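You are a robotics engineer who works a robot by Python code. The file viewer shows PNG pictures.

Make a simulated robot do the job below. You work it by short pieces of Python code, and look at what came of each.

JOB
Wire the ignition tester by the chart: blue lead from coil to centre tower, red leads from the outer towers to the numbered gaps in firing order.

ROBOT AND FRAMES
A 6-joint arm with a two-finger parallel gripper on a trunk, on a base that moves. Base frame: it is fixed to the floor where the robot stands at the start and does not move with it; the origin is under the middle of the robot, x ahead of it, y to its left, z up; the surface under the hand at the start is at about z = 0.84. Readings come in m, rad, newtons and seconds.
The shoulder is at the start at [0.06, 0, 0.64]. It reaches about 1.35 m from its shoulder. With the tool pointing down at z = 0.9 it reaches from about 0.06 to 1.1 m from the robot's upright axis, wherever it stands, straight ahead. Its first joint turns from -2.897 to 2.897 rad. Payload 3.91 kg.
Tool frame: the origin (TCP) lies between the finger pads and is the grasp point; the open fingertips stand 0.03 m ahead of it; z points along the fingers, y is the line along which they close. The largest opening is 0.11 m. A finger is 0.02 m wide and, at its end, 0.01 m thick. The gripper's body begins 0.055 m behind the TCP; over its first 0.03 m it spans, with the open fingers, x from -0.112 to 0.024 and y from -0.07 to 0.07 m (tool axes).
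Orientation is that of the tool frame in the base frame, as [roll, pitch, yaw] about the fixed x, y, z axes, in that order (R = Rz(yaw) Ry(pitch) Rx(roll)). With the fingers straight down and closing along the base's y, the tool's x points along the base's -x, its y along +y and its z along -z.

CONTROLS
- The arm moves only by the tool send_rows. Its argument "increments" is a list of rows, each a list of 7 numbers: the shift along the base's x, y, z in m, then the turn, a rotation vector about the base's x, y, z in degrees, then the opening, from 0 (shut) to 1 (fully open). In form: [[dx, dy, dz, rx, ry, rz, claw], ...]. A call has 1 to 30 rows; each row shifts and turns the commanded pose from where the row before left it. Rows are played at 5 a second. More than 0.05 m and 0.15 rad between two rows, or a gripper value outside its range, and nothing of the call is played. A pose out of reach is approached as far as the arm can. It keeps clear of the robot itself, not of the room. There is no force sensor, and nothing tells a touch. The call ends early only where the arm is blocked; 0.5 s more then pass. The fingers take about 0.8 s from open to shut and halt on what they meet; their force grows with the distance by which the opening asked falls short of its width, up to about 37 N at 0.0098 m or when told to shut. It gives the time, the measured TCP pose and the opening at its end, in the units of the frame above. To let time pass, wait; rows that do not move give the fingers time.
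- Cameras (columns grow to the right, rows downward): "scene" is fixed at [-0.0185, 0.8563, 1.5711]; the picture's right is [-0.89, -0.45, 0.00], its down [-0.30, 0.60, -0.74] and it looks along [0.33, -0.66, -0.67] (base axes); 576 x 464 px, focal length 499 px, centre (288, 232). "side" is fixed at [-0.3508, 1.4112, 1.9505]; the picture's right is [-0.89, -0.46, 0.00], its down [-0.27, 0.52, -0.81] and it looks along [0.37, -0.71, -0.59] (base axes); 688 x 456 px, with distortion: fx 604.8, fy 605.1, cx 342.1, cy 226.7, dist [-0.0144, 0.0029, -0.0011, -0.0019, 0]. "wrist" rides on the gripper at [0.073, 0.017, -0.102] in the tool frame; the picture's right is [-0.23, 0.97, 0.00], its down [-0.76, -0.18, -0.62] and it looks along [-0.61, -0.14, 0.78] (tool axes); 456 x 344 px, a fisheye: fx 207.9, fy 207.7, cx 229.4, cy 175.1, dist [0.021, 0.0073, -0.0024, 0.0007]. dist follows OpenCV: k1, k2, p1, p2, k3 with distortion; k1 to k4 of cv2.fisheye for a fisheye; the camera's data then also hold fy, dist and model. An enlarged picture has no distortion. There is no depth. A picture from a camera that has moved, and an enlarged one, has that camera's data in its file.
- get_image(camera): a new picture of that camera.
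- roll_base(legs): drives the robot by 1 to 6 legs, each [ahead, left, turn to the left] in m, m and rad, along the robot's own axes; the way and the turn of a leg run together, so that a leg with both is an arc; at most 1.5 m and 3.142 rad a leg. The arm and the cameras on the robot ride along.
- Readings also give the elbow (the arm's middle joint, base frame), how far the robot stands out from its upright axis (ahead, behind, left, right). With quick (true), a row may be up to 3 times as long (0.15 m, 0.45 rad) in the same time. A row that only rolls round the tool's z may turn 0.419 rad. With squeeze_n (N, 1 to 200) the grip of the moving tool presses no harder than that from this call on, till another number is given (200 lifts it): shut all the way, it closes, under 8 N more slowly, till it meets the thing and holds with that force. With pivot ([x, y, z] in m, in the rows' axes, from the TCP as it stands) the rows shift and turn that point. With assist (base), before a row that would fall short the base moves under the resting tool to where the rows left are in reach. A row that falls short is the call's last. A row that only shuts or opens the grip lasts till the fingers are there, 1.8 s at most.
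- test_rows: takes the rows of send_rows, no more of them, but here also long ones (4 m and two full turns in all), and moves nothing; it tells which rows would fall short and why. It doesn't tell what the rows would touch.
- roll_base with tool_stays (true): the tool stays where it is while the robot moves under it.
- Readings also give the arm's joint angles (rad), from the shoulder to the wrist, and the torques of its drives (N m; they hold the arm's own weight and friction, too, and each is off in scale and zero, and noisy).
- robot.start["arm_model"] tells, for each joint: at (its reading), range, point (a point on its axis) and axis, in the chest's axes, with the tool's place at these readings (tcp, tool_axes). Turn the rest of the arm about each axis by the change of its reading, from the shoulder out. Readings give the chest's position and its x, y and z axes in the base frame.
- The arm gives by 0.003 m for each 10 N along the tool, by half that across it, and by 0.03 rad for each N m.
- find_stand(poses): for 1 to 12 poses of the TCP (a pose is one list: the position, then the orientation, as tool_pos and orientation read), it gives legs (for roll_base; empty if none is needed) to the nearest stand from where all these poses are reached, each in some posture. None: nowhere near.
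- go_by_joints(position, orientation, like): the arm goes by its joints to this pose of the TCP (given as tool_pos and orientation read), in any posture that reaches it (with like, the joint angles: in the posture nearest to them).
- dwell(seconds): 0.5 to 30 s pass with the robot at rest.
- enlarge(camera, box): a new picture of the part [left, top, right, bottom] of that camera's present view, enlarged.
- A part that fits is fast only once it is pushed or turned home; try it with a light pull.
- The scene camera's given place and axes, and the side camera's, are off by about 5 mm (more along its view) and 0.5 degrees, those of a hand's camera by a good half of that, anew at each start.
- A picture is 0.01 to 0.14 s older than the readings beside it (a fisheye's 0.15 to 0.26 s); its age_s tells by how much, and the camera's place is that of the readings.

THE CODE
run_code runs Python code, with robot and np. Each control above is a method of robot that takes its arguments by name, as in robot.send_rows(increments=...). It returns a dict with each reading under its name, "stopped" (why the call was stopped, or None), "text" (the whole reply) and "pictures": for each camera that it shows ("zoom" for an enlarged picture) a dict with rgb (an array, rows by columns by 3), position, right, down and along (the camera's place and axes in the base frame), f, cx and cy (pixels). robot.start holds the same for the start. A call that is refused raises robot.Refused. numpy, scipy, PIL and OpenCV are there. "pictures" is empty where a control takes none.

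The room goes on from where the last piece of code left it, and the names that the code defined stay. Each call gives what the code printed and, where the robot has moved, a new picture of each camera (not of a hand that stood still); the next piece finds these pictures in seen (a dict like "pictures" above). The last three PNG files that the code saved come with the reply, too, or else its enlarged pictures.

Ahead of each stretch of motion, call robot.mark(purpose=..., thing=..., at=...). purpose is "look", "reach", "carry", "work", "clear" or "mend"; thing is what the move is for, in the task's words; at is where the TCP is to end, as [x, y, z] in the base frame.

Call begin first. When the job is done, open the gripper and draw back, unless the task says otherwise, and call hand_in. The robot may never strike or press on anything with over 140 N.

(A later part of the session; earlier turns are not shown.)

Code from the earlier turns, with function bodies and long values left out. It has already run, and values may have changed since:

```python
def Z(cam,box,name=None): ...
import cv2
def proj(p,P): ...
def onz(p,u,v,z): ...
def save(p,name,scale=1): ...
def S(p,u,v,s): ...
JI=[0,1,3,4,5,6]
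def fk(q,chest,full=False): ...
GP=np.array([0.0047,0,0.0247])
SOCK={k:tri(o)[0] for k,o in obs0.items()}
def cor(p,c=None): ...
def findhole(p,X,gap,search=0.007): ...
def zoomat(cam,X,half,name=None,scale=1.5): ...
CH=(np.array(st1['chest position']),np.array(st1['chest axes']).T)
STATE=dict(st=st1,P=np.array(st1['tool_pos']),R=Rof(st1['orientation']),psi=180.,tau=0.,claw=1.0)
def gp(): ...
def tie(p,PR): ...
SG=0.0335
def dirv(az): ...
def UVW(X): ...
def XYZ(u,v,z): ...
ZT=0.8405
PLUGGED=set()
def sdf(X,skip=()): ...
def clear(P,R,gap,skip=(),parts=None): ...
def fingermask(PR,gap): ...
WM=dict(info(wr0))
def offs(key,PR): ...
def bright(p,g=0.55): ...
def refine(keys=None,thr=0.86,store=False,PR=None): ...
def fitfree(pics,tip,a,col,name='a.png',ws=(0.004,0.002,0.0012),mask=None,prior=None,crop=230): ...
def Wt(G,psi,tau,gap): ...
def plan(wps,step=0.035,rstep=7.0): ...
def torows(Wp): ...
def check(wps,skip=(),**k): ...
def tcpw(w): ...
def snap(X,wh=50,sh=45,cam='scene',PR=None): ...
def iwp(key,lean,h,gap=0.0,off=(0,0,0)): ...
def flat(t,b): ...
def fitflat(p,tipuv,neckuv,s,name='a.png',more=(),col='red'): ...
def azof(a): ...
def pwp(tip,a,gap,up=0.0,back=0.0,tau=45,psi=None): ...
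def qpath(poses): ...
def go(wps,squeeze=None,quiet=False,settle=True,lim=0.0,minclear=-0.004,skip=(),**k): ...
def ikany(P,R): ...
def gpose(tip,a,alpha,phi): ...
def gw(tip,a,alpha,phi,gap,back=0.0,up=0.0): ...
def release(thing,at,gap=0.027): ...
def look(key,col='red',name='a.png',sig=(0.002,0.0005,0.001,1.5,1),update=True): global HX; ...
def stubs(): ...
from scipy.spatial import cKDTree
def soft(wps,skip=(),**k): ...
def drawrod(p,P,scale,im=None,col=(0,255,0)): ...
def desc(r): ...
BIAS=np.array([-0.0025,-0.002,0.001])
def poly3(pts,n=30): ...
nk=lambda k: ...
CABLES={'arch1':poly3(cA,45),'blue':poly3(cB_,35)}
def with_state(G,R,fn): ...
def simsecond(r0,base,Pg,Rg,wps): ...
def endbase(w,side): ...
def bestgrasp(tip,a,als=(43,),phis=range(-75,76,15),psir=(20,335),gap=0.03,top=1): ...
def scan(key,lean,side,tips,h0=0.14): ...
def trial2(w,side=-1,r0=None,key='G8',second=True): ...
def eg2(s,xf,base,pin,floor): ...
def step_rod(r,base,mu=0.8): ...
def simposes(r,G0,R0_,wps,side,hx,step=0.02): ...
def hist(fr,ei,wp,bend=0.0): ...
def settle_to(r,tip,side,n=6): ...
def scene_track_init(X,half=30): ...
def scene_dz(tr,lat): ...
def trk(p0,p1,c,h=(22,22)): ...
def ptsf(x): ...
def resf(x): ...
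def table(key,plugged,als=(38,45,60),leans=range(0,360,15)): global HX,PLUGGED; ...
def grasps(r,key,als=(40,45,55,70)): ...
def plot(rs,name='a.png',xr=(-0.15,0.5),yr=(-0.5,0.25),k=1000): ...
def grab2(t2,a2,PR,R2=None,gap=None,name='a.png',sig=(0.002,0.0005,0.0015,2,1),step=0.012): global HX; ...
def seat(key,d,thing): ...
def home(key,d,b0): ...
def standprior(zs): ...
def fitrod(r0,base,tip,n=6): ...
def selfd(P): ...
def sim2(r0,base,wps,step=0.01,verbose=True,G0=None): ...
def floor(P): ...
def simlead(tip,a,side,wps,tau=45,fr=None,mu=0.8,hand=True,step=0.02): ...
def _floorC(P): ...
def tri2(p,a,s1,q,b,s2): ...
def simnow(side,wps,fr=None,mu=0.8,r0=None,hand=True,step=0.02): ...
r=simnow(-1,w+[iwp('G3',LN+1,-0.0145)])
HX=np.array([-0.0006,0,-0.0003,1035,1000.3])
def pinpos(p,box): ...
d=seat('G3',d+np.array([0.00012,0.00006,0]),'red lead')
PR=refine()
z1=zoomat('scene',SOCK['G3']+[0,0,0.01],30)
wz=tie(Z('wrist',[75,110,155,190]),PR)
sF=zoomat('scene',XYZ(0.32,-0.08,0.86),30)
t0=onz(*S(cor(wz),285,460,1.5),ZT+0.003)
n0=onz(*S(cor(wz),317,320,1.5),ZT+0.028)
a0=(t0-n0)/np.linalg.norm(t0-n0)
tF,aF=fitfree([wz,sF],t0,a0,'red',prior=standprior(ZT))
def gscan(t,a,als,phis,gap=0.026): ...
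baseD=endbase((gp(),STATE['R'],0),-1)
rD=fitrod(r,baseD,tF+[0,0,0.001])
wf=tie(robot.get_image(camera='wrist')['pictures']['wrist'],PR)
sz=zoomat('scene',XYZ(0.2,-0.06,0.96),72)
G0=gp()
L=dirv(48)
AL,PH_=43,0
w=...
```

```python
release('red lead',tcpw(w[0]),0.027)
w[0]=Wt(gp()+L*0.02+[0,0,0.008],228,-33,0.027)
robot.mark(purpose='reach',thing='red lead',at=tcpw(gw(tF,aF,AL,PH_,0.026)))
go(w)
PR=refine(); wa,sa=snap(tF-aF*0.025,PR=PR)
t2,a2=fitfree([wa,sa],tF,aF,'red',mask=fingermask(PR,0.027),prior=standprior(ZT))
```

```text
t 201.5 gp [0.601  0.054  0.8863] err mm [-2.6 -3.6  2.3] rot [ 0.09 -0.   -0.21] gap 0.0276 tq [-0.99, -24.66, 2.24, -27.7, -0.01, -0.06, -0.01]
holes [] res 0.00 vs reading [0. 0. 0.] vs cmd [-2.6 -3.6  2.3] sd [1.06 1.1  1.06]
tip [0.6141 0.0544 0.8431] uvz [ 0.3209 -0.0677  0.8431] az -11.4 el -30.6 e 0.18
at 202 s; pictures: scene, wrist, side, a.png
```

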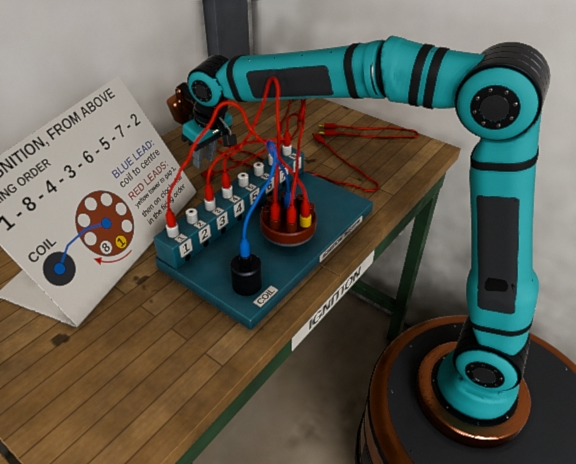

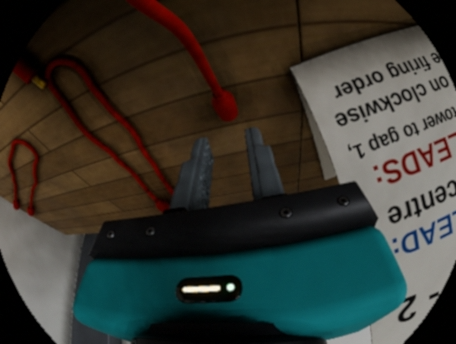

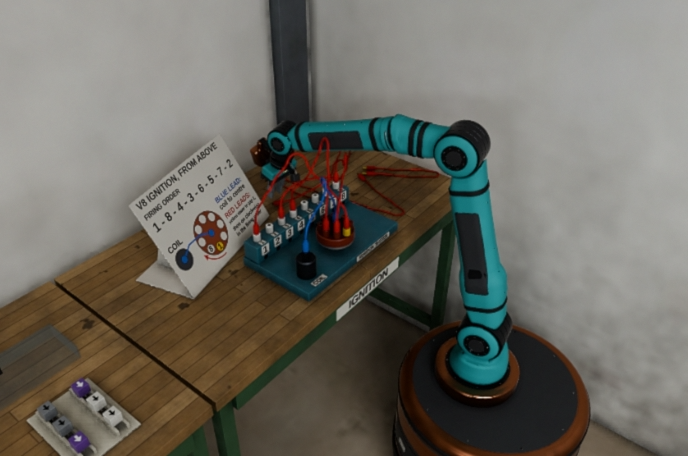

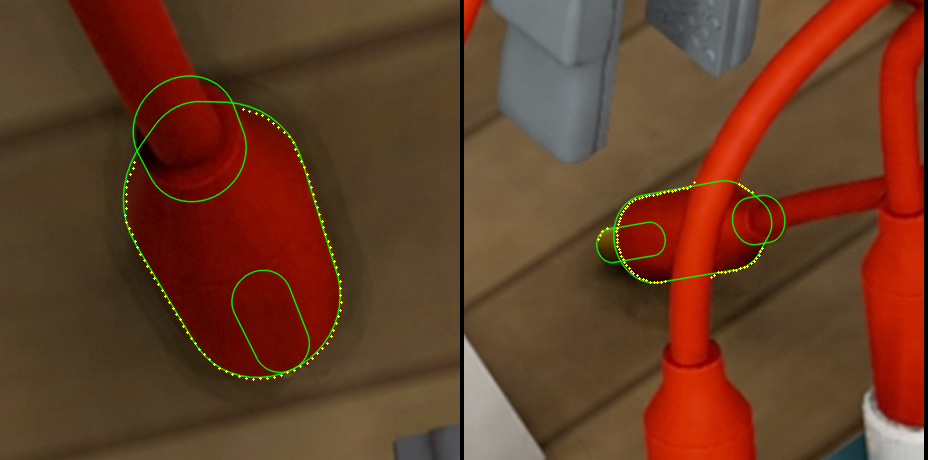

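```python
t3,a3=fitfree([wa],t2,a2,'red',mask=fingermask(PR,0.027),prior=lambda t,b:np.array([(b[2]-a2[2])/0.01,((t-t2)@a2)/0.0005]),name=None)
print((t3-a3*SG)-(t2-a2*SG))
grab2(t3,a3,PR)
```

```text
tip [0.6142 0.0545 0.8431] uvz [ 0.3209 -0.0676  0.8431] az -11.4 el -31.3 e 0.05
[0.0002 0.0001 0.0003]
dG [-0.015   0.0062 -0.0258] axis in tool [-0.6754  0.005   0.7375]
t 203.1 gp [0.5874 0.0599 0.8589] err mm [-1.2 -3.9  0.6] rot [ 0.09 -0.   -0.21] gap 0.0152 tq [-0.42, -23.8, 1.97, -26.65, -0.33, -0.07, -0.04]
HX [ 0.11 -0.   -0.1 ] [43.2 -0.1] e 0.04
at 203 s; pictures: scene, wrist, side, a.png
```

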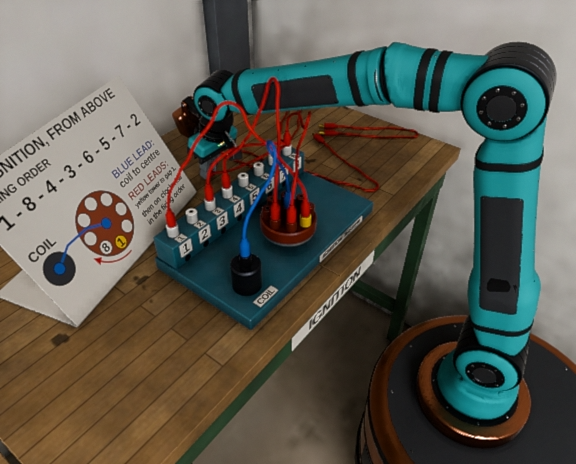

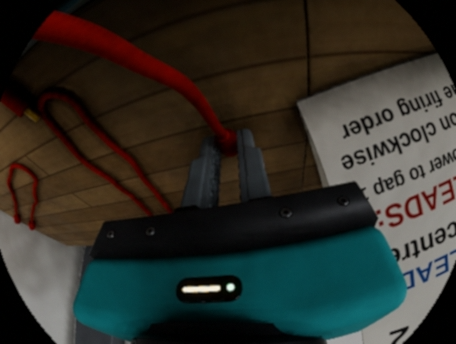

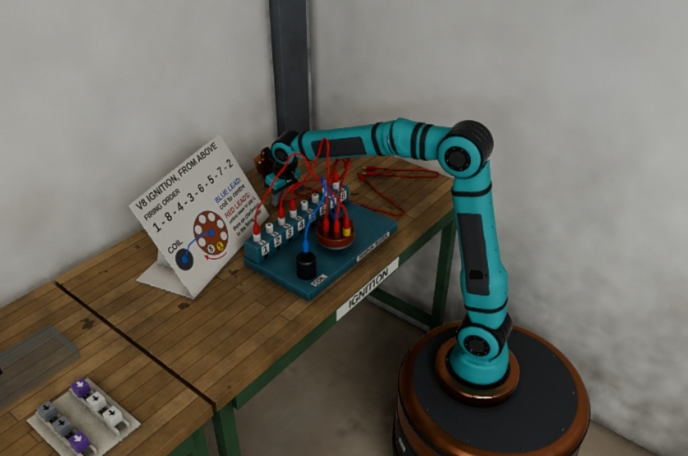

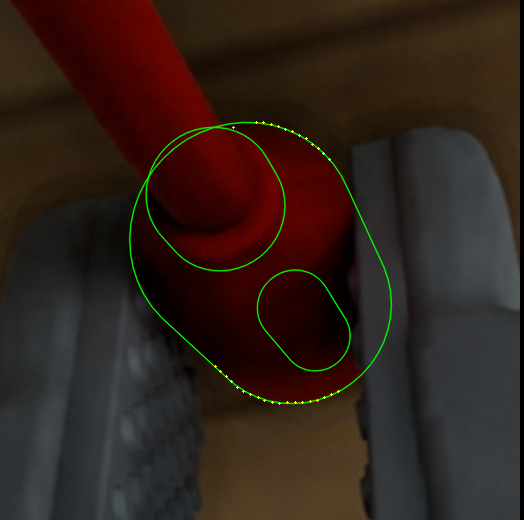

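```python
CABLES.pop('D',None); G=gp(); LT=294
table('T4',PLUGGED,als=(43,),leans=range(295,320,3))
w1=[Wt(G+[0.004,-0.003,0.06],167,12,0),Wt(XYZ(0.28,-0.10,1.04),145,-4,0),Wt(XYZ(0.215,-0.12,1.10),120,-22,0),Wt(XYZ(0.145,-0.095,1.075),113,-33,0)]
w2=[Wt(XYZ(0.085,-0.045,1.03),113,-41,0),iwp('T4',LT,0.022,off=dirv(LT)*0.025),iwp('T4',LT,0.012,off=dirv(LT)*0.003),iwp('T4',LT,0.007)]
check(w1+w2,skip=['T4']); soft(w1+w2)
r=sim2(rD,baseD,w1+w2+[iwp('T4',LT,-0.0145)])
idx=np.linspace(0,len(r.hist)-1,8).astype(int); plot([r.hist[i] for i in idx],'a.png')
for i in idx: print(i,UVW(r.hist[i][[5,10,15,21]]).round(2).tolist())
```

```text
T4
   43 295:4f/11 298:5f/12 301:6f/12 304:8f/13 307:9f/14 310:10f/12 313:11f/8 316:6c/4 319:3c/3
rows 19 qmin [ 0.01 -0.06  1.24 -0.06  1.06  0.22] qmax [0.21 0.24 1.86 0.67 1.91 1.08] dq 0.13 ok edge 0.155 maxrow 0.034
   {'rail': (0.0368, 'chart', 0), 'finger': (0.014, 'pC', 18), 'copper': (0.0317, 'G6', 18)}
   cables near: {'G8': (0.003, 'copper', 15), 'H': (0.002, 'body', 16), 'B': (0.002, 'cam', 16), 'blue': (0.013, 'finger', 18), 'G4': (0.019, 'rail', 18), 'C': (0.016, 'finger', 18), 'T3': (0.019, 'finger', 18), 'arch1': (0.014, 'cam', 18)}
self [55, 54, 54, 53, 51, 50, 49, 49, 48, 47, 46, 45, 44, 43, 42, 42, 41, 41, 40, 40, 39, 39, 39, 39, 39, 39, 39, 39, 39, 38, 37, 36, 35, 34, 34, 33, 33, 33, 33, 33, 33, 34, 35, 36, 36, 32, 26, 20, 18, 18, 24, 32, 45, 44, 42, 42, 39, 38]
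 held [[0.14, 0.07, 0.99], [0.15, 0.05, 1.02], [0.14, 0.0, 1.02], [0.12, -0.02, 0.99], [0.09, -0.04, 0.96], [0.09, -0.06, 0.93], [0.08, -0.07, 0.96], [0.04, -0.06, 0.99], [0.02, -0.04, 1.02], [0.02, 0.01, 1.03], [0.03, 0.03, 0.99]]
 free [[0.14, 0.07, 0.99], [0.14, 0.06, 1.03], [0.14, 0.02, 1.06], [0.14, -0.02, 1.08], [0.14, -0.06, 1.11], [0.15, -0.09, 1.11], [0.13, -0.08, 1.08], [0.1, -0.04, 1.07], [0.07, -0.01, 1.05], [0.04, 0.02, 1.03], [0.03, 0.03, 0.99]]
0 [[0.14, -0.01, 1.03], [0.09, -0.11, 1.0], [0.18, -0.07, 0.94], [0.32, -0.07, 0.85]]
8 [[0.13, -0.01, 1.05], [0.08, -0.1, 1.04], [0.17, -0.08, 1.0], [0.32, -0.07, 0.93]]
16 [[0.13, -0.01, 1.05], [0.06, -0.09, 1.04], [0.16, -0.08, 1.05], [0.31, -0.1, 1.0]]
24 [[0.13, -0.01, 1.05], [0.07, -0.09, 1.02], [0.14, -0.08, 1.1], [0.26, -0.13, 1.06]]
33 [[0.13, -0.01, 1.05], [0.05, -0.06, 1.0], [0.09, -0.06, 1.1], [0.17, -0.12, 1.05]]
41 [[0.13, -0.01, 1.03], [0.06, -0.03, 0.96], [0.04, -0.03, 1.06], [0.11, -0.07, 1.01]]
49 [[0.13, -0.01, 1.02], [0.06, -0.03, 0.95], [0.0, -0.02, 1.03], [0.06, -0.01, 0.98]]
58 [[0.14, 0.0, 1.07], [0.15, -0.09, 1.11], [0.09, -0.03, 1.06], [0.03, 0.03, 0.93]]
at 203 s; pictures: a.png
```

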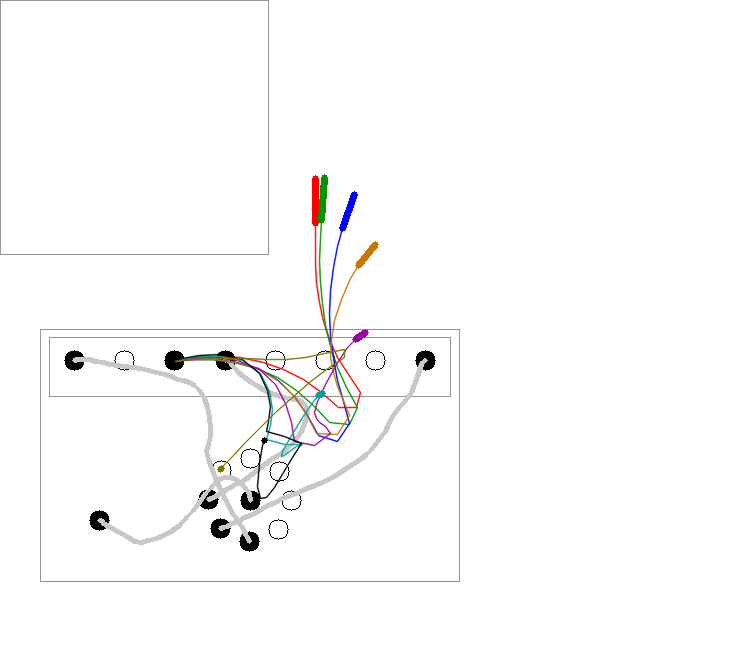

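```python
LT=295
robot.mark(purpose='carry',thing='red lead',at=tcpw(iwp('T4',LT,0.007)))
go(w1)
sz=zoomat('scene',XYZ(0.06,0.0,1.06),80); save(sz,'a.png',2)
wf=robot.get_image(camera='wrist')['pictures']['wrist']; save(bright(wf,.7),'b.png',2)
```

```text
t 206.6 gp [0.4339 0.0579 1.0771] err mm [-2.4 -2.8  2.1] rot [ 0.31 -0.   -0.04] gap 0.0152 tq [-1.84, -20.29, 1.84, -26.83, 0.68, 0.85, -0.14]
at 207 s; pictures: scene, wrist, side, a.png, b.png
```

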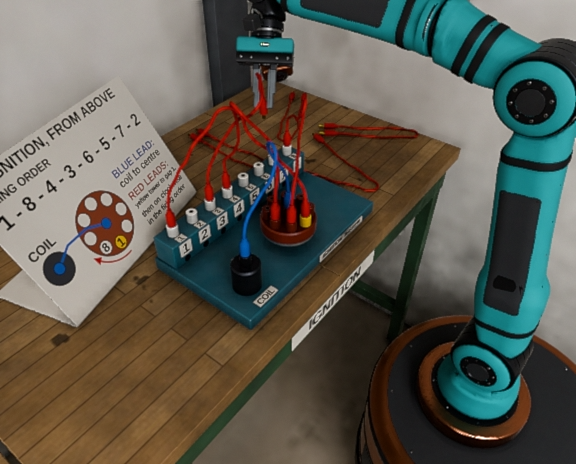

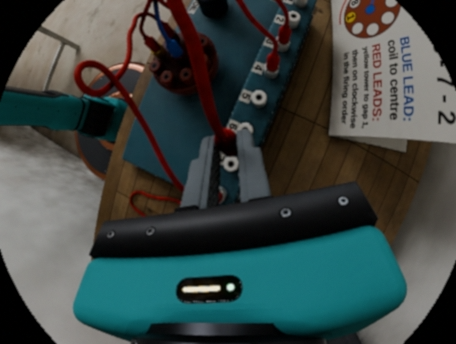

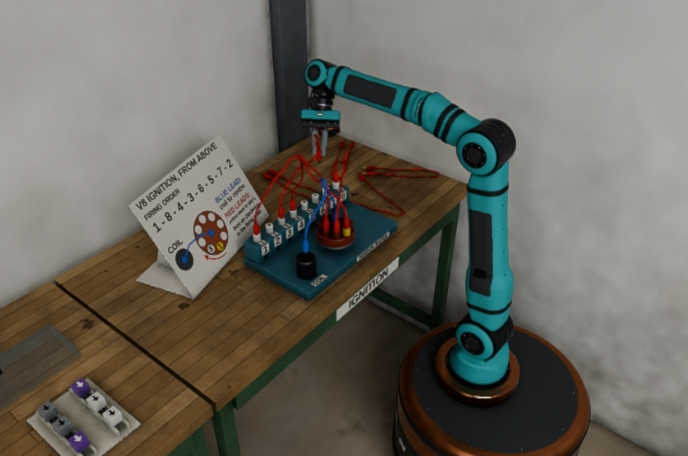

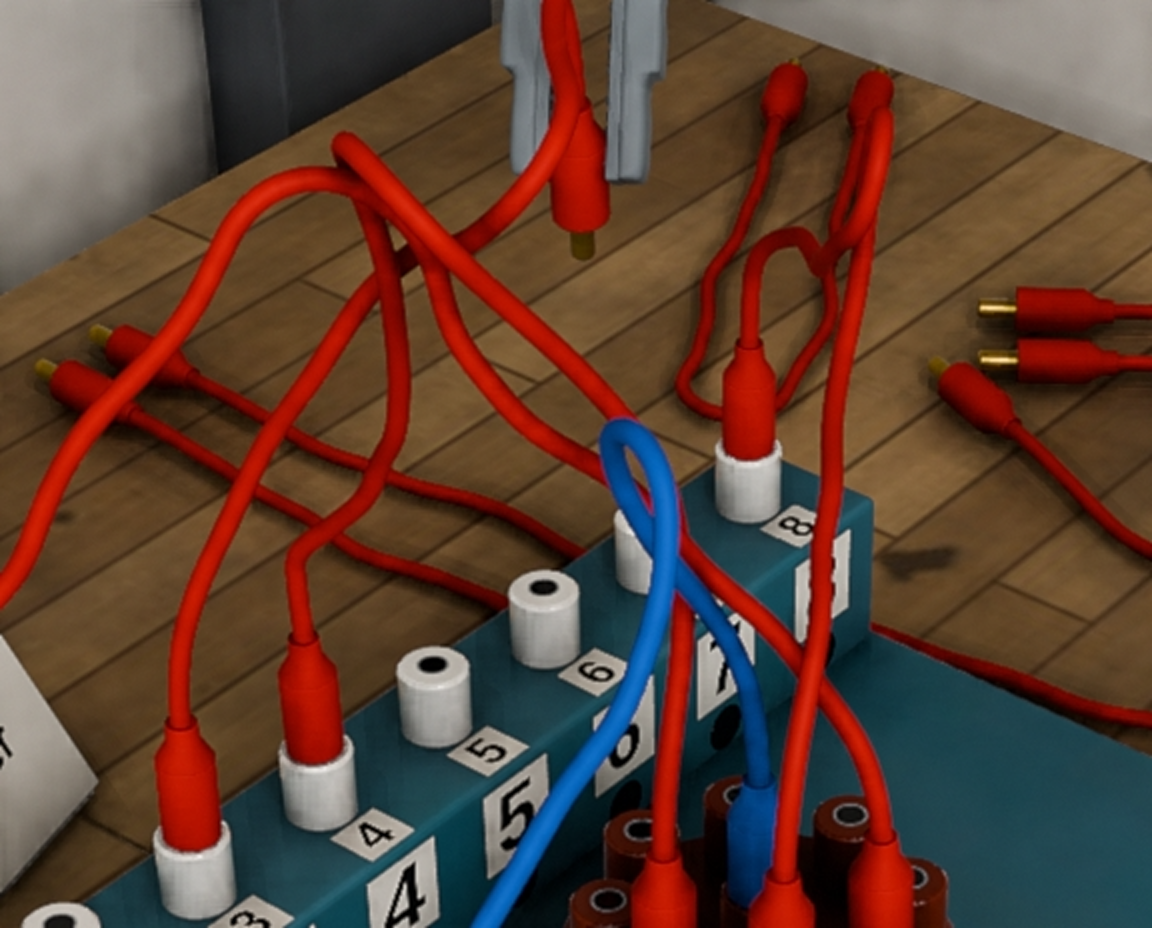

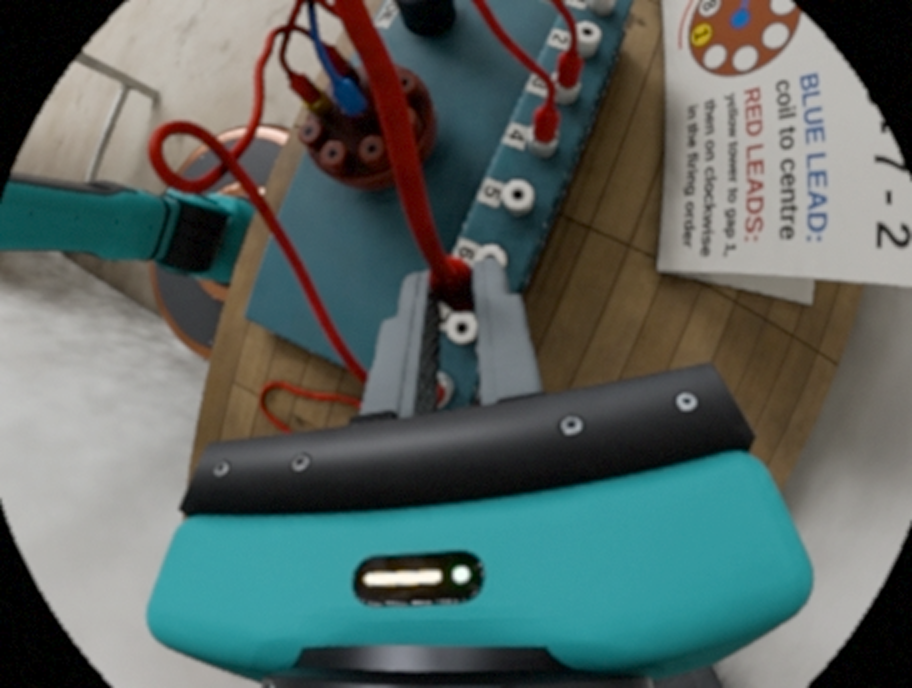

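```python
w2=[Wt(XYZ(0.088,-0.045,1.035),113,-41,0),iwp('T4',LT,0.024,off=dirv(LT)*0.025),iwp('T4',LT,0.012,off=dirv(LT)*0.003),iwp('T4',LT,0.007)]
go(w2,skip=['T4'],step=0.025)
PR,d=look('T4')
sz=zoomat('scene',XYZ(0.06,0.02,1.06),80); save(sz,'b.png',2)
```

```text
t 209.1 gp [0.3474 0.2038 0.9927] err mm [-0.9 -2.4  2.7] rot [ 0.19  0.02 -0.18] gap 0.0152 tq [-1.49, -15.13, 2.81, -26.69, 0.74, 1.06, 0.01]
holes ['T8'] res 0.05 vs reading [-1.  -0.4  0.5] vs cmd [-2.  -2.9  3.2] sd [0.51 0.21 0.92]
in hand [ 0.19 -0.07 -0.18] [43.6 -0.1] e 0.07
tip-hole mm [ 0.46 -0.93  9.31] axis [-0.001 -0.004 -1.   ]
at 209 s; pictures: scene, wrist, side, a.png, b.png
```

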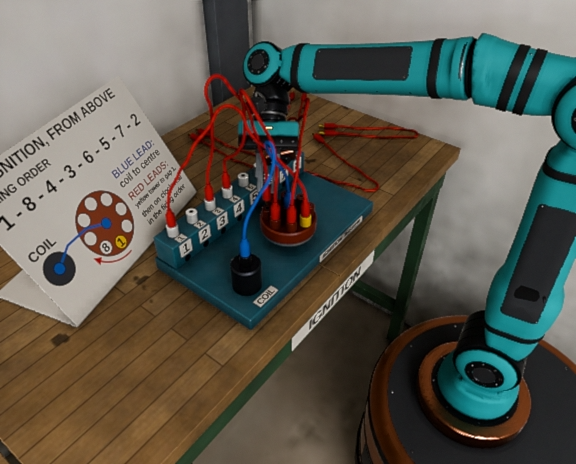

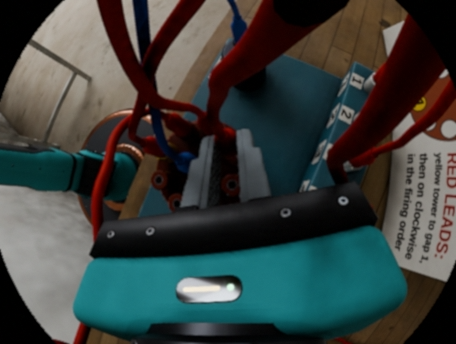

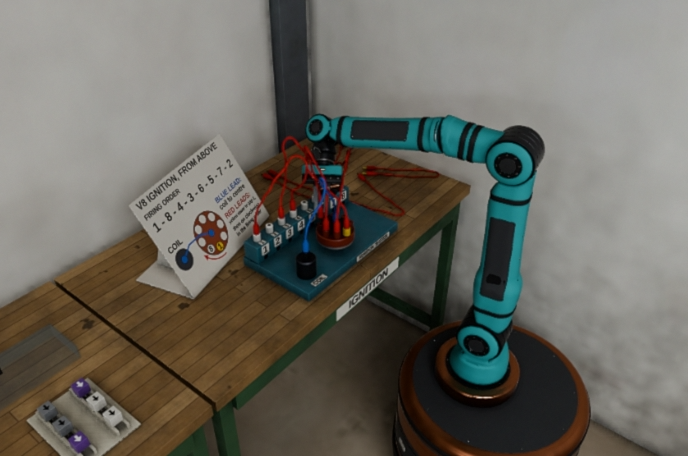

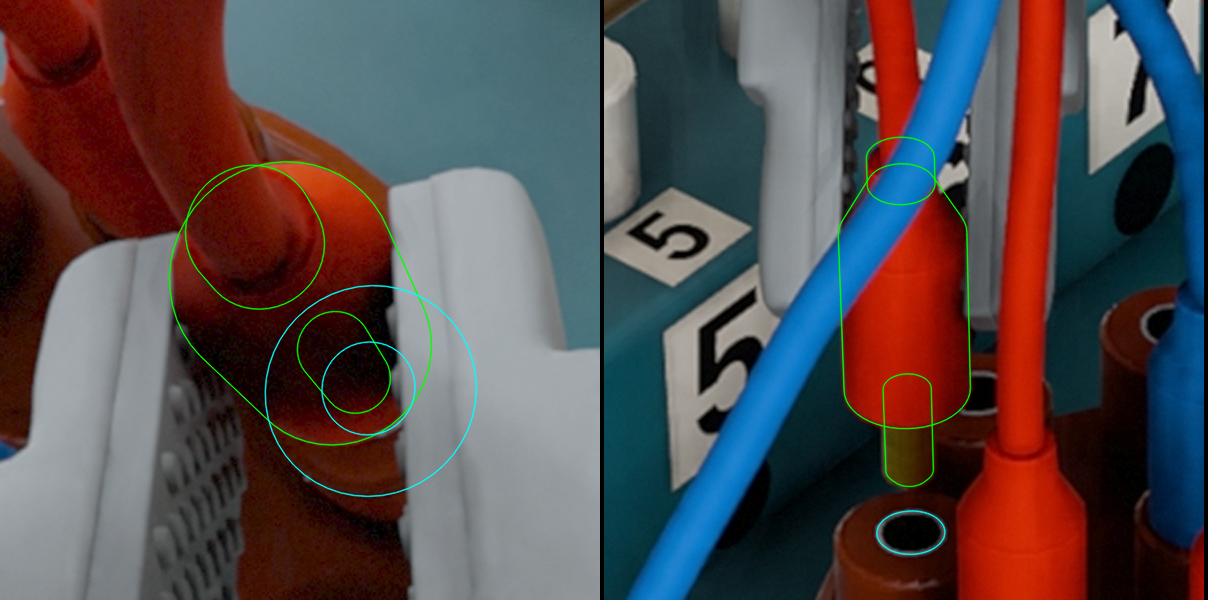

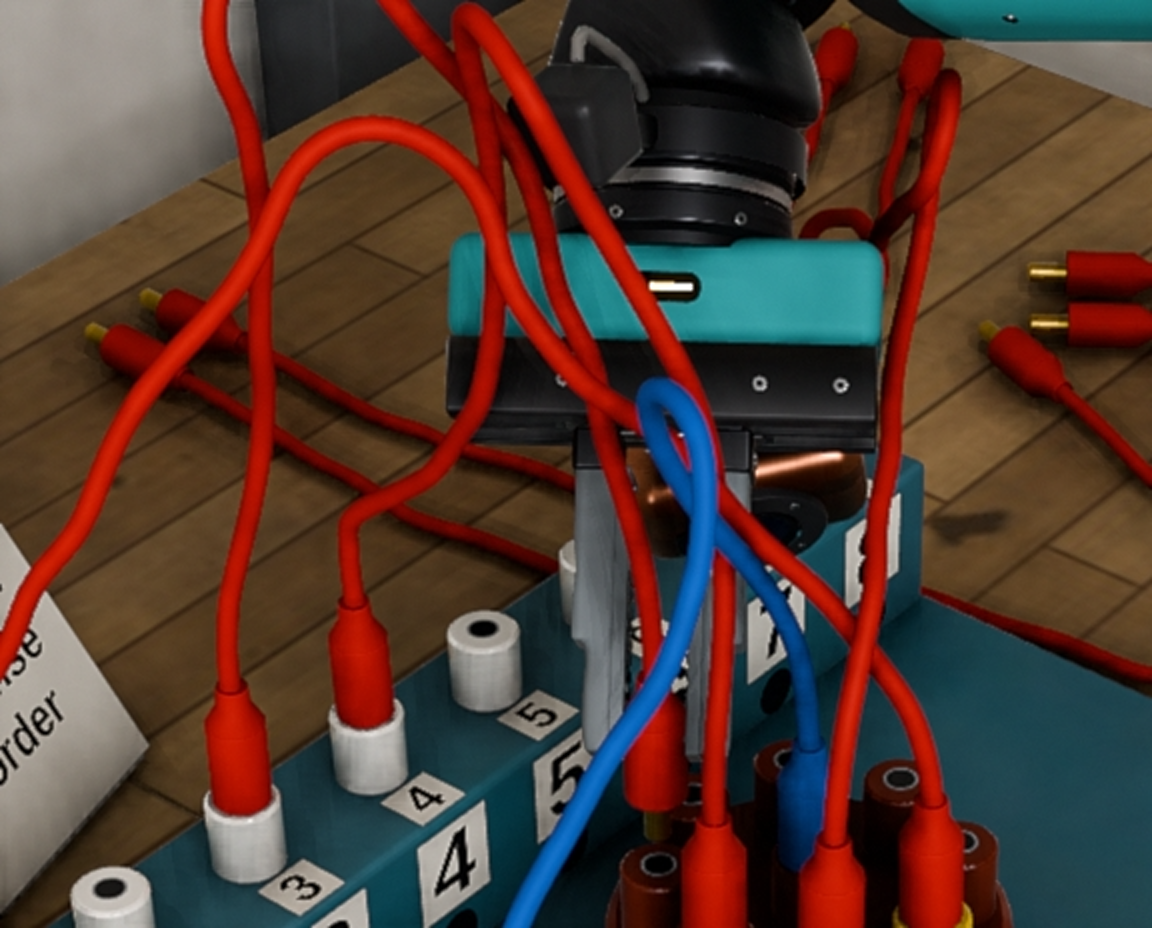

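```python
z=tie(Z('wrist',[205,155,260,210]),PR)
for k in ('T5','T7','T8'):
    zz=tie(Z('wrist',[int(c) for c in np.r_[proj(cor(tie(WM,PR)),SOCK[k])[0]-30,proj(cor(tie(WM,PR)),SOCK[k])[0]+30]]),PR)
    r_=findhole(zz,SOCK[k],False,0.004); print(k,r_,proj(cor(zz),SOCK[k])[0])
im=bright(z,0.5)['rgb'].copy(); th=np.linspace(0,2*np.pi,50)
cv2.polylines(im,[np.round(proj(cor(z),SOCK['T5']+0.0046*np.stack([np.cos(th),np.sin(th),0*th],1))).astype(np.int32)],False,(0,255,255),1,cv2.LINE_AA); save(im,'a.png',1.3)
PR2=refine(thr=0.75); d2=offs('T4',PR2)
```

```text
T5 (array([228.9423, 233.6168]), 0.7877501845359802, array([0.3519, 0.1734, 0.9505])) [230.24   232.5408]
T7 (array([241.7902, 217.4982]), 0.4612329602241516, array([0.304 , 0.141 , 0.9505])) [241.9411 217.1641]
T8 (array([247.3783, 226.9288]), 0.8808924555778503, array([0.2778, 0.1583, 0.9505])) [247.6163 227.2273]
holes ['T5', 'T8'] res 0.22 vs reading [-0.8 -0.3  0.9] vs cmd [-1.8 -2.7  3.6] sd [0.17 0.1  0.46]
tip-hole mm [ 0.64 -0.8   9.7 ] axis [-0.001 -0.004 -1.   ]
at 209 s; pictures: a.png
```

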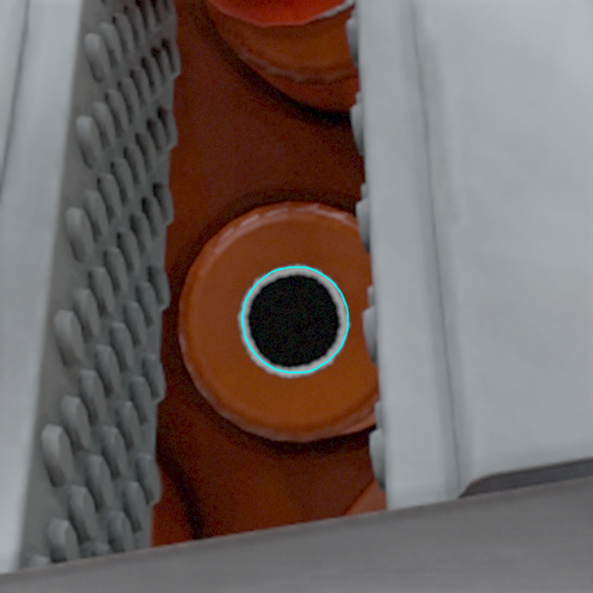

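```python
refine.__defaults__=(None,0.76,False,None)
d=seat('T4',d2,'red lead')
z1=zoomat('scene',SOCK['T4']+[0,0,0.01],30); save(bright(z1,.8),'a.png')
```

```text
holes ['T5', 'T8'] res 0.22 vs reading [-0.8 -0.3  0.9] vs cmd [-1.8 -2.7  3.6] sd [0.17 0.1  0.46]
t 210.4 gp [0.3476 0.2037 0.978 ] err mm [-0.1 -3.3  3.8] rot [ 0.33  0.13 -0.03] gap 0.0152 tq [-1.94, -12.75, 2.06, -23.86, 0.39, 0.56, -0.01]
holes ['T5', 'T7', 'T8'] res 0.21 vs reading [-1.8  0.5  0.3] vs cmd [-1.9 -2.9  4.1] sd [0.17 0.09 0.4 ]
tip-hole mm [-0.16 -0.01 -5.47] axis [-0.003 -0.001 -1.   ]
t 211.7 gp [0.347  0.2047 0.9688] err mm [-0.7 -2.4  7.8] rot [ 0.59  0.11 -0.03] gap 0.0152 tq [-1.46, -9.31, 2.24, -15.98, -1.53, -0.14, -0.01]
holes ['T5', 'T7', 'T8', 'G2'] res 0.24 vs reading [-1.2 -0.6  0.2] vs cmd [-1.9 -3.   8. ] sd [0.08 0.06 0.12]
tip-hole mm [ -0.08   0.03 -14.87] axis [-0.001  0.004 -1.   ]
holes ['T5', 'T7', 'T8', 'G2'] res 0.25 vs reading [-1.2 -0.6  0.2] vs cmd [-1.9 -3.   8. ] sd [0.08 0.06 0.12]
t 212.6 gp [0.347  0.205  0.9689] err mm [-0.7 -2.   0.6] rot [-0.02  0.06 -0.  ] gap 0.0152 tq [-2.2, -16.82, 2.23, -28.64, 1.85, 1.93, -0.08]
holes ['T5', 'T7', 'T8', 'G2'] res 0.24 vs reading [-1.2 -0.7  0.1] vs cmd [-1.9 -2.7  0.7] sd [0.08 0.06 0.12]
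tip-hole mm [ -0.08  -0.05 -14.83] axis [-0.    -0.007 -1.   ]
HOLDS T4
at 213 s; pictures: scene, wrist, side, a.png
```

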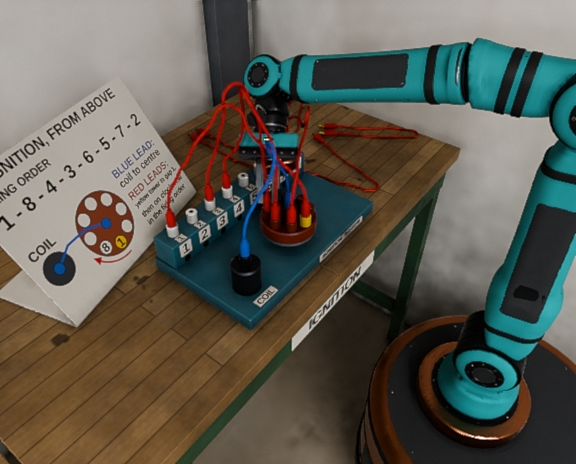

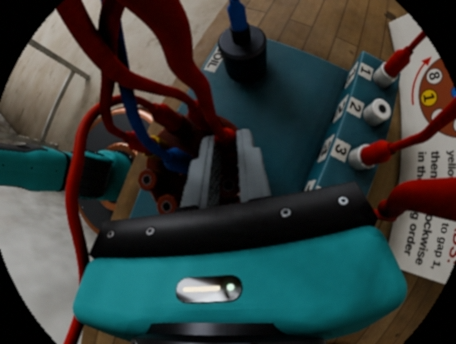

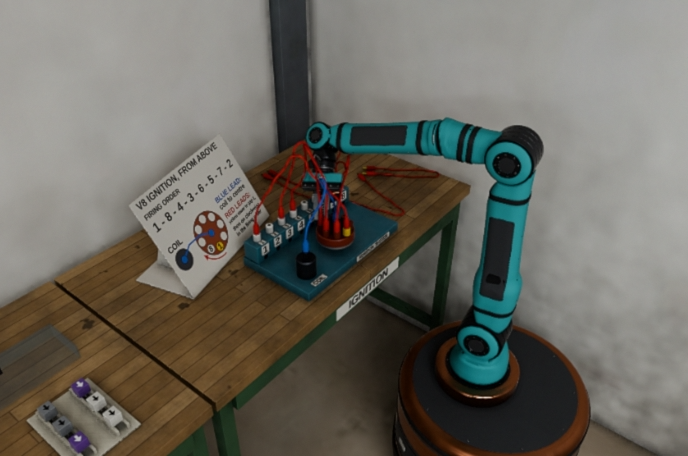

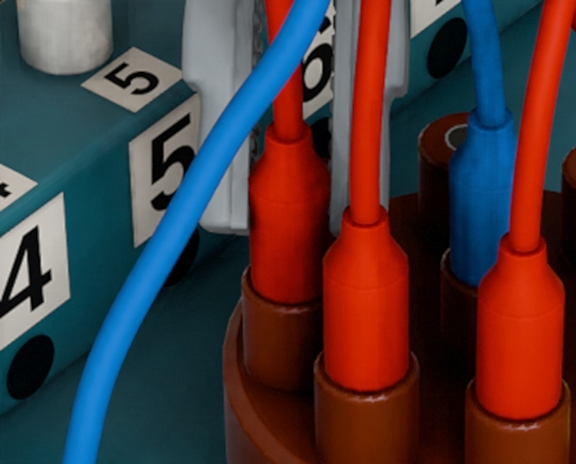

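```python
pC=zoomat('scene',np.array([0.72,-0.09,0.85]),30); qC=zoomat('side',np.array([0.72,-0.09,0.85]),30)
save(pC,'a.png',1.5); save(qC,'b.png',1.3)
q=np.array(STATE['st']['joint angles'])[JI]; pts=fk(q,CH,True)[2]; print(np.array(pts).round(3))
sc=robot.get_image(camera='scene')['pictures']['scene']; im=cv2.resize(sc['rgb'],None,fx=2,fy=2)
for X in pts:
    c=(proj(cor(sc),X)[0]+.5)*2; rr_=0.05/((X-sc['position'])@sc['along'])*499*2; cv2.circle(im,tuple(int(v) for v in c),int(rr_),(255,255,0),1)
save(im[:500],'c.png')
```

```text
[[-0.14   0.079  0.49 ]
 [-0.14   0.079  0.64 ]
 [-0.129  0.078  1.234]
 [ 0.052  0.072  1.233]
 [ 0.411  0.059  1.135]
 [ 0.391  0.102  1.084]]
at 213 s; pictures: a.png, b.png, c.png
```

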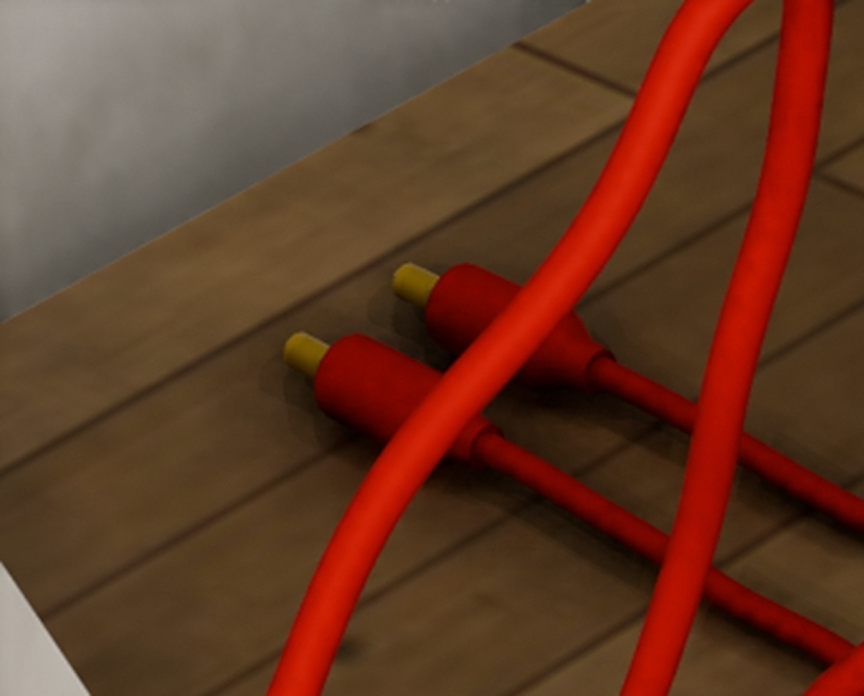

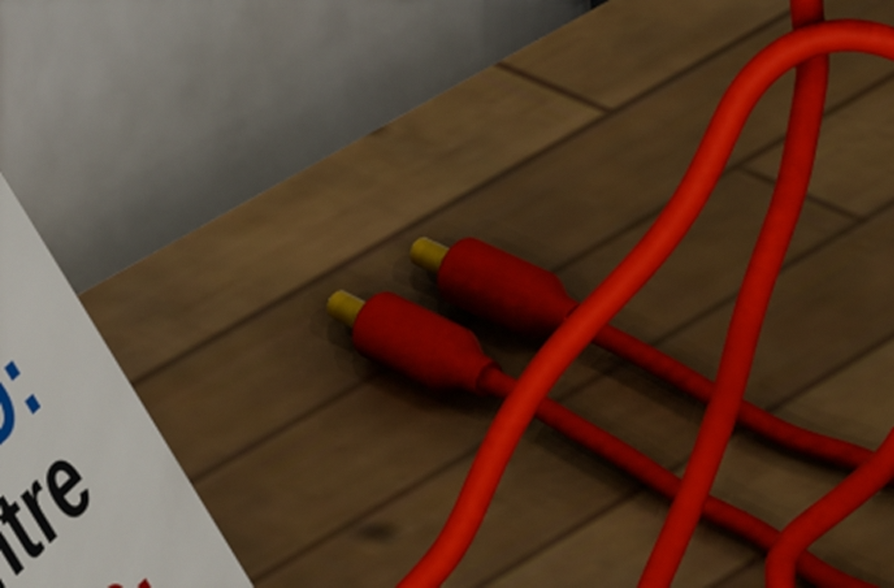

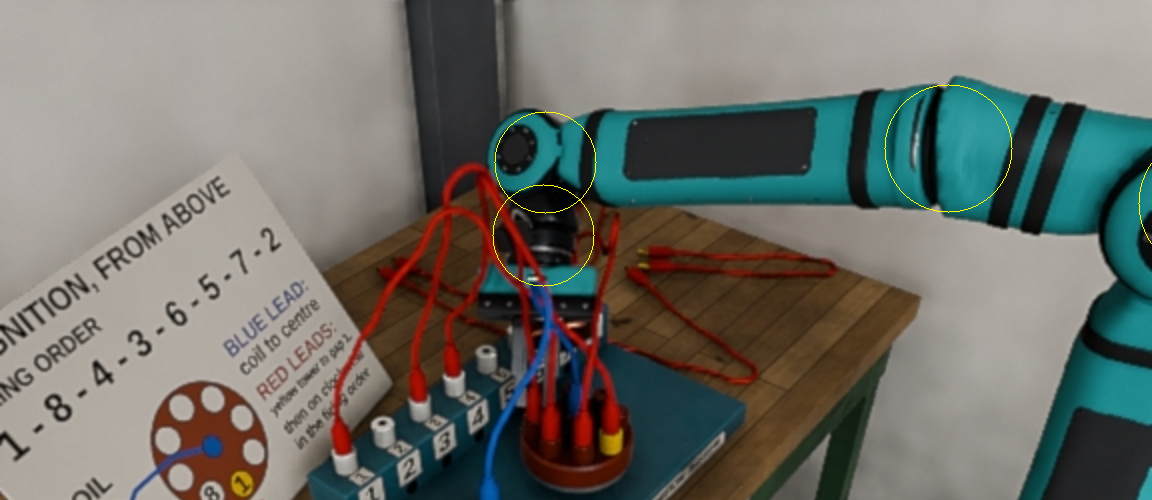

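```python
tC1,aC1=fitflat(qC,(330,300),(497,383),1.3,more=[pC],name='a.png'); tC2,aC2=fitflat(qC,(413,247),(578,313),1.3,more=[pC],name='b.png')
def fore(q,skip=()):
    pts=fk(q,CH,True)[2]; X=pts[3]+np.linspace(0,1,60)[:,None]*(pts[4]-pts[3]); D=sdf(X,skip); k=min(D,key=lambda k:D[k].min())
    T=cKDTree(X); s={c:round(float(T.query(Y)[0].min()-0.05),3) for c,Y in stubs().items()}
    return round(float(D[k].min()-0.05),3),k,{c:v for c,v in s.items() if v<0}
def forecheck(wps):
    Q=qpath(torows(plan(wps))[1]); o=[fore(q) for q in Q]; i=int(np.argmin([x[0] for x in o])); print('   forearm',i,o[i])
for nm,t_,a_ in (('near',tC1,aC1),('far',tC2,aC2)):
    for tau in (45,52,55):
        for dpsi in (0,10):
            w_=pwp(t_,a_,0.028,tau=tau,psi=azof(a_)+180+dpsi); P=w_[0]+BIAS-w_[1]@GP; q=ikany(P,w_[1]); print(nm,tau,dpsi,fore(q),clear(P,w_[1],0.028)[1:3],q.round(2))
```

```text
tip [ 0.7484 -0.0817  0.8475] uvz [ 0.4784 -0.1761  0.8475] az -13.6 el 0.1 e 0.14
tip [ 0.7432 -0.1099  0.849 ] uvz [ 0.4786 -0.2047  0.849 ] az -12.2 el 0.0 e 0.13
near 45 0 (0.033, 'pG8', {'G8': -0.037, 'H': -0.005}) [(0.0377, 'cam', 'table'), (0.0496, 'rail', 'table')] [ 0.16  0.26  1.75 -0.15  0.36  0.19]
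near 45 10 (0.035, 'pG8', {'G8': -0.028}) [(0.0377, 'cam', 'table'), (0.0496, 'rail', 'table')] [ 0.2   0.26  1.75  0.28  0.37 -0.36]
near 52 0 (0.011, 'pG8', {'G8': -0.044, 'H': -0.024}) [(0.019, 'cam', 'table'), (0.0408, 'rail', 'table')] [ 0.16  0.24  1.81 -0.32  0.19  0.36]
near 52 10 (0.014, 'pG8', {'G8': -0.03, 'H': -0.01}) [(0.019, 'cam', 'table'), (0.0408, 'rail', 'table')] [ 0.2   0.24  1.81  0.54  0.22 -0.62]
near 55 0 (0.002, 'pG8', {'G8': -0.044, 'H': -0.032}) [(0.011, 'cam', 'table'), (0.0348, 'wrist', 'pG8')] [ 0.16  0.23  1.84 -0.52  0.13  0.56]
near 55 10 (0.005, 'pG8', {'G8': -0.029, 'H': -0.015}) [(0.011, 'cam', 'table'), (0.0356, 'wrist', 'pG8')] [ 0.21  0.24  1.84  0.8   0.17 -0.88]
far 45 0 (0.036, 'pG8', {'G8': -0.024}) [(0.0392, 'cam', 'table'), (0.0512, 'rail', 'table')] [ 0.21  0.26  1.75 -0.01  0.35  0.01]
far 45 10 (0.045, 'pG8', {'G8': -0.004}) [(0.0392, 'cam', 'table'), (0.0512, 'rail', 'table')] [ 0.25  0.26  1.74  0.39  0.39 -0.52]
far 52 0 (0.015, 'pG8', {'G8': -0.028, 'H': -0.008}) [(0.0206, 'cam', 'table'), (0.0423, 'rail', 'table')] [ 0.21  0.24  1.81 -0.01  0.19  0.02]
far 52 10 (0.028, 'pG8', {'G8': -0.003}) [(0.0206, 'cam', 'table'), (0.0423, 'rail', 'table')] [ 0.25  0.24  1.8   0.71  0.26 -0.83]
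far 55 0 (0.006, 'pG8', {'G8': -0.028, 'H': -0.014}) [(0.0125, 'cam', 'table'), (0.0357, 'wrist', 'pG8')] [ 0.21  0.23  1.84 -0.02  0.11  0.03]
far 55 10 (0.021, 'pG8', {'G8': -0.001}) [(0.0125, 'cam', 'table'), (0.0384, 'rail', 'table')] [ 0.26  0.24  1.83  0.96  0.22 -1.08]
at 213 s; pictures: a.png, b.png
```

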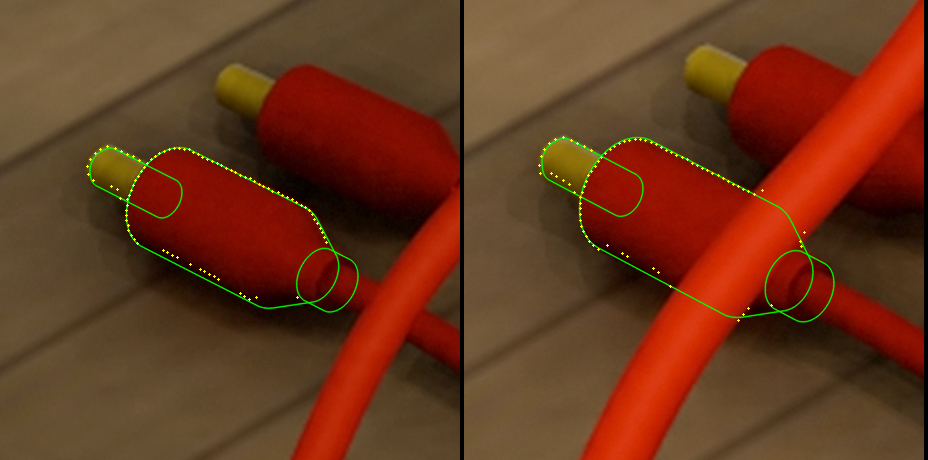

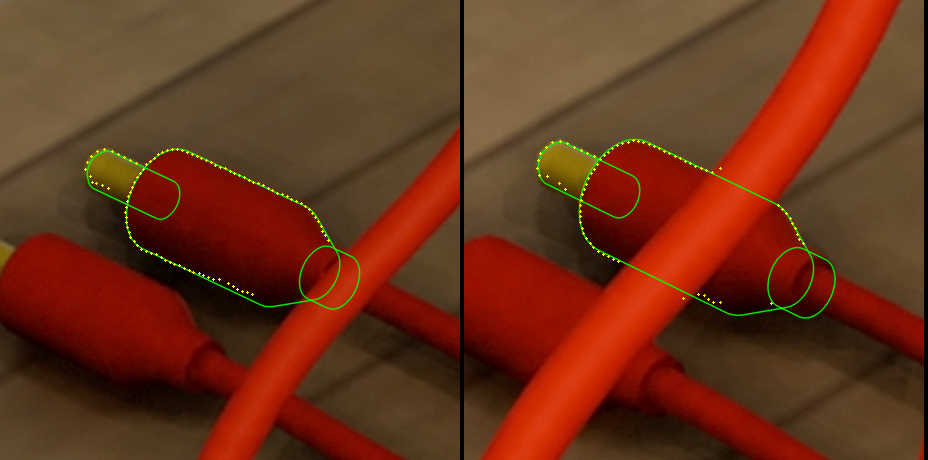

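```python
HXk=HX.copy(); HX=np.array([0,0,0,1044,1000.])
table('G6',PLUGGED,als=(42,44,46),leans=range(48,76,3))
table('T5',PLUGGED|{'G6'},als=(40,45,52,60),leans=range(250,310,6))
CABLES['D']=poly3(np.array([XYZ(*p) for p in [(0.14,0.075,0.99),(0.14,0.06,1.06),(0.135,0.03,1.13),(0.12,0.02,1.19),(0.09,0.02,1.16),(0.05,0.025,1.07),(0.029,0.029,0.99)]]),30)
rs=[]; LN=50
for nm,tip,a_,side in (('far',tC2,aC2,1),('near',tC1,aC1,-1)):
    G,R,_=pwp(tip,a_,0,tau=46); g=UVW(G)[0]
    w=[Wt(G+[0,0.0,0.06],172,38,0),Wt(XYZ(0.39,-0.17,1.0),215,5,0),Wt(XYZ(0.30,-0.11,1.02),250,-22,0),iwp(XYZ(0.20,-0.085,0.9476),62,0.03),iwp('G6',LN,0.007),iwp('G6',LN,-0.0145)]
    for fr,mu in ((0.003,0.8),(0.006,1.2)):
        r=simlead(tip,a_,side,w,tau=46,fr=fr,mu=mu); rs.append(r); print(nm,desc(r),grasps(r,'G6',(44,55)))
plot(rs); HX=HXk
```

```text
G6
   42 48:19r/3X 51:19r/3 54:19r/1 57:19r/4 60:19c/3 63:14c/3 66:10c/2 69:5c/4 72:0c/4
   44 48:16r/3X 51:16r/3X 54:16r/2 57:16r/4 60:17r/1 63:14c/2 66:10c/1 69:5c/2 72:0c/3
   46 48:13r/3X 51:13r/4X 54:13r/2X 57:13r/3 60:14r/3 63:14c/4 66:10c/3 69:5c/2 72:0c/3
T5
   40 250:4f/11 256:7f/12 262:8f/13 268:10f/15 274:11f/17 280:9f/14 286:8f/6 292:6f/7 298:5f/12 304:5f/15
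   45 250:4f/11 256:6f/12 262:9f/14 268:11f/16 274:11f/19 280:10f/14 286:8f/4 292:7f/6 298:5f/6 304:5f/5
   52 250:4f/11 256:6f/13 262:9f/15 268:10f/18 274:11f/20 280:10f/14 286:9f/4 292:4c/3
   60 250:3f/12 256:6f/14 262:9f/17 268:10f/20 274:10f/23 280:9r/14
far tip uvz [ 0.296 -0.138  0.843] az 13 el -8 apex uvz [ 0.069 -0.246  0.942]  [(-0.003, 55, -15, 184)]
far tip uvz [ 0.315 -0.149  0.843] az 6 el -15 apex uvz [ 0.092 -0.254  0.95 ]  [(-0.004, 44, -45, 154), (0.002, 55, -15, 177)]
near tip uvz [ 0.355 -0.153  0.843] az -1 el -6 apex uvz [ 0.092 -0.223  0.899]  [(0.006, 55, 0, 179)]
near tip uvz [ 0.339 -0.162  0.843] az -1 el -8 apex uvz [ 0.076 -0.225  0.906]  [(0.005, 55, -15, 170)]
at 213 s; pictures: a.png
```

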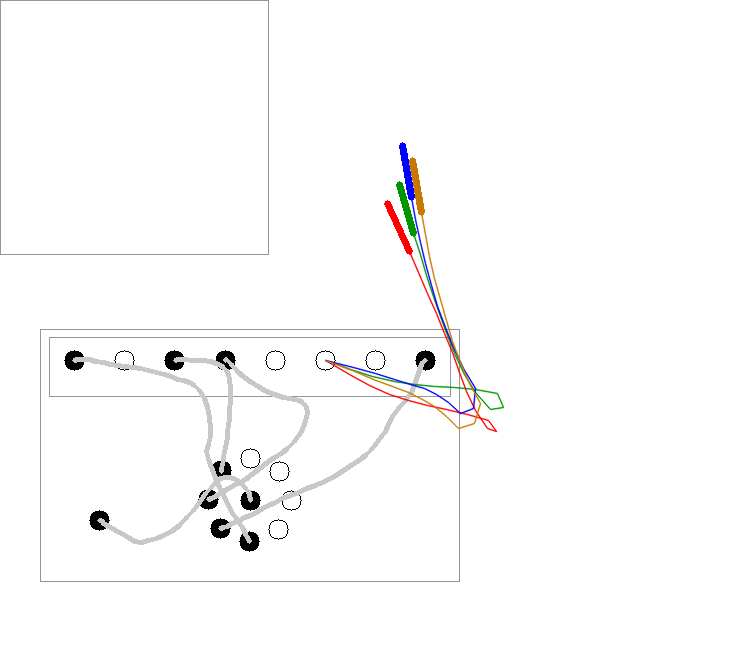

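```python
G0=gp(); L=dirv(LT); PSI=azof(aC2)+180+3
w=[Wt(G0+L*0.022+[0,0,0.01],115,-43,0.024),Wt(XYZ(0.088,-0.045,1.03),115,-39,0.026),Wt(XYZ(0.17,-0.105,1.06),122,-20,0.028),Wt(XYZ(0.33,-0.18,1.0),155,20,0.028),pwp(tC2,aC2,0.028,up=0.04,back=0.012,tau=46,psi=PSI)]
check(w); soft(w,skip=['T4']); forecheck(w)
P_=pwp(tC2,aC2,0.028,tau=46,psi=PSI); print(fore(ikany(P_[0]+BIAS-P_[1]@GP,P_[1])))
```

```text
rows 19 qmin [ 0.08 -0.03  1.41 -0.1   0.4  -0.14] qmax [0.22 0.22 1.84 0.64 1.84 1.03] dq 0.17 ok edge 0.161 maxrow 0.034
   {'finger': (0.0161, 'pC', 0), 'copper': (0.0166, 'G6', 0)}
   cables near: {'C': (0.025, 'finger', 0), 'blue': (0.024, 'finger', 0), 'B': (0.003, 'cam', 2), 'G4': (0.018, 'rail', 0), 'H': (0.003, 'copper', 1), 'D': (0.02, 'cam', 0), 'G8': (0.001, 'copper', 1)}
   forearm 18 (0.059, 'pG8', {'G8': -0.007})
(0.036, 'pG8', {'G8': -0.019})
at 213 s; pictures: none, as the robot has not moved
```

```python
release('red lead',tcpw(w[1]),0.024)
w[0]=Wt(gp()+L*0.022+[0,0,0.01],115,-43,0.024)
robot.mark(purpose='reach',thing='red lead',at=tcpw(P_))
go(w,step=0.03)
PR=refine(); wa,sa=snap(tC2-aC2*0.025,PR=PR)
t2,a2=fitfree([wa],tC2,aC2,'red',mask=fingermask(PR,0.028),prior=flat)
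sz=zoomat('scene',XYZ(0.06,0.0,1.09),95); qz=zoomat('side',XYZ(0.06,0.0,1.09),75); save(sz,'b.png',2); save(qz,'c.png',1.7)
```

```text
t 218.6 gp [ 0.7001 -0.1017  0.8905] err mm [-1.1 -3.5  2.5] rot [-0.02  0.28  0.  ] gap 0.0281 tq [-1.4, -27.74, 2.99, -27.75, 0.02, -0.84, -0.11]
holes [] res 0.00 vs reading [ 0. -0.  0.] vs cmd [-1.1 -3.5  2.5] sd [1.01 1.1  1.1 ]
tip [ 0.7463 -0.1099  0.8469] uvz [ 0.4816 -0.2042  0.8469] az -11.6 el -0.0 e 0.04
at 219 s; pictures: scene, wrist, side, a.png, b.png, c.png
```

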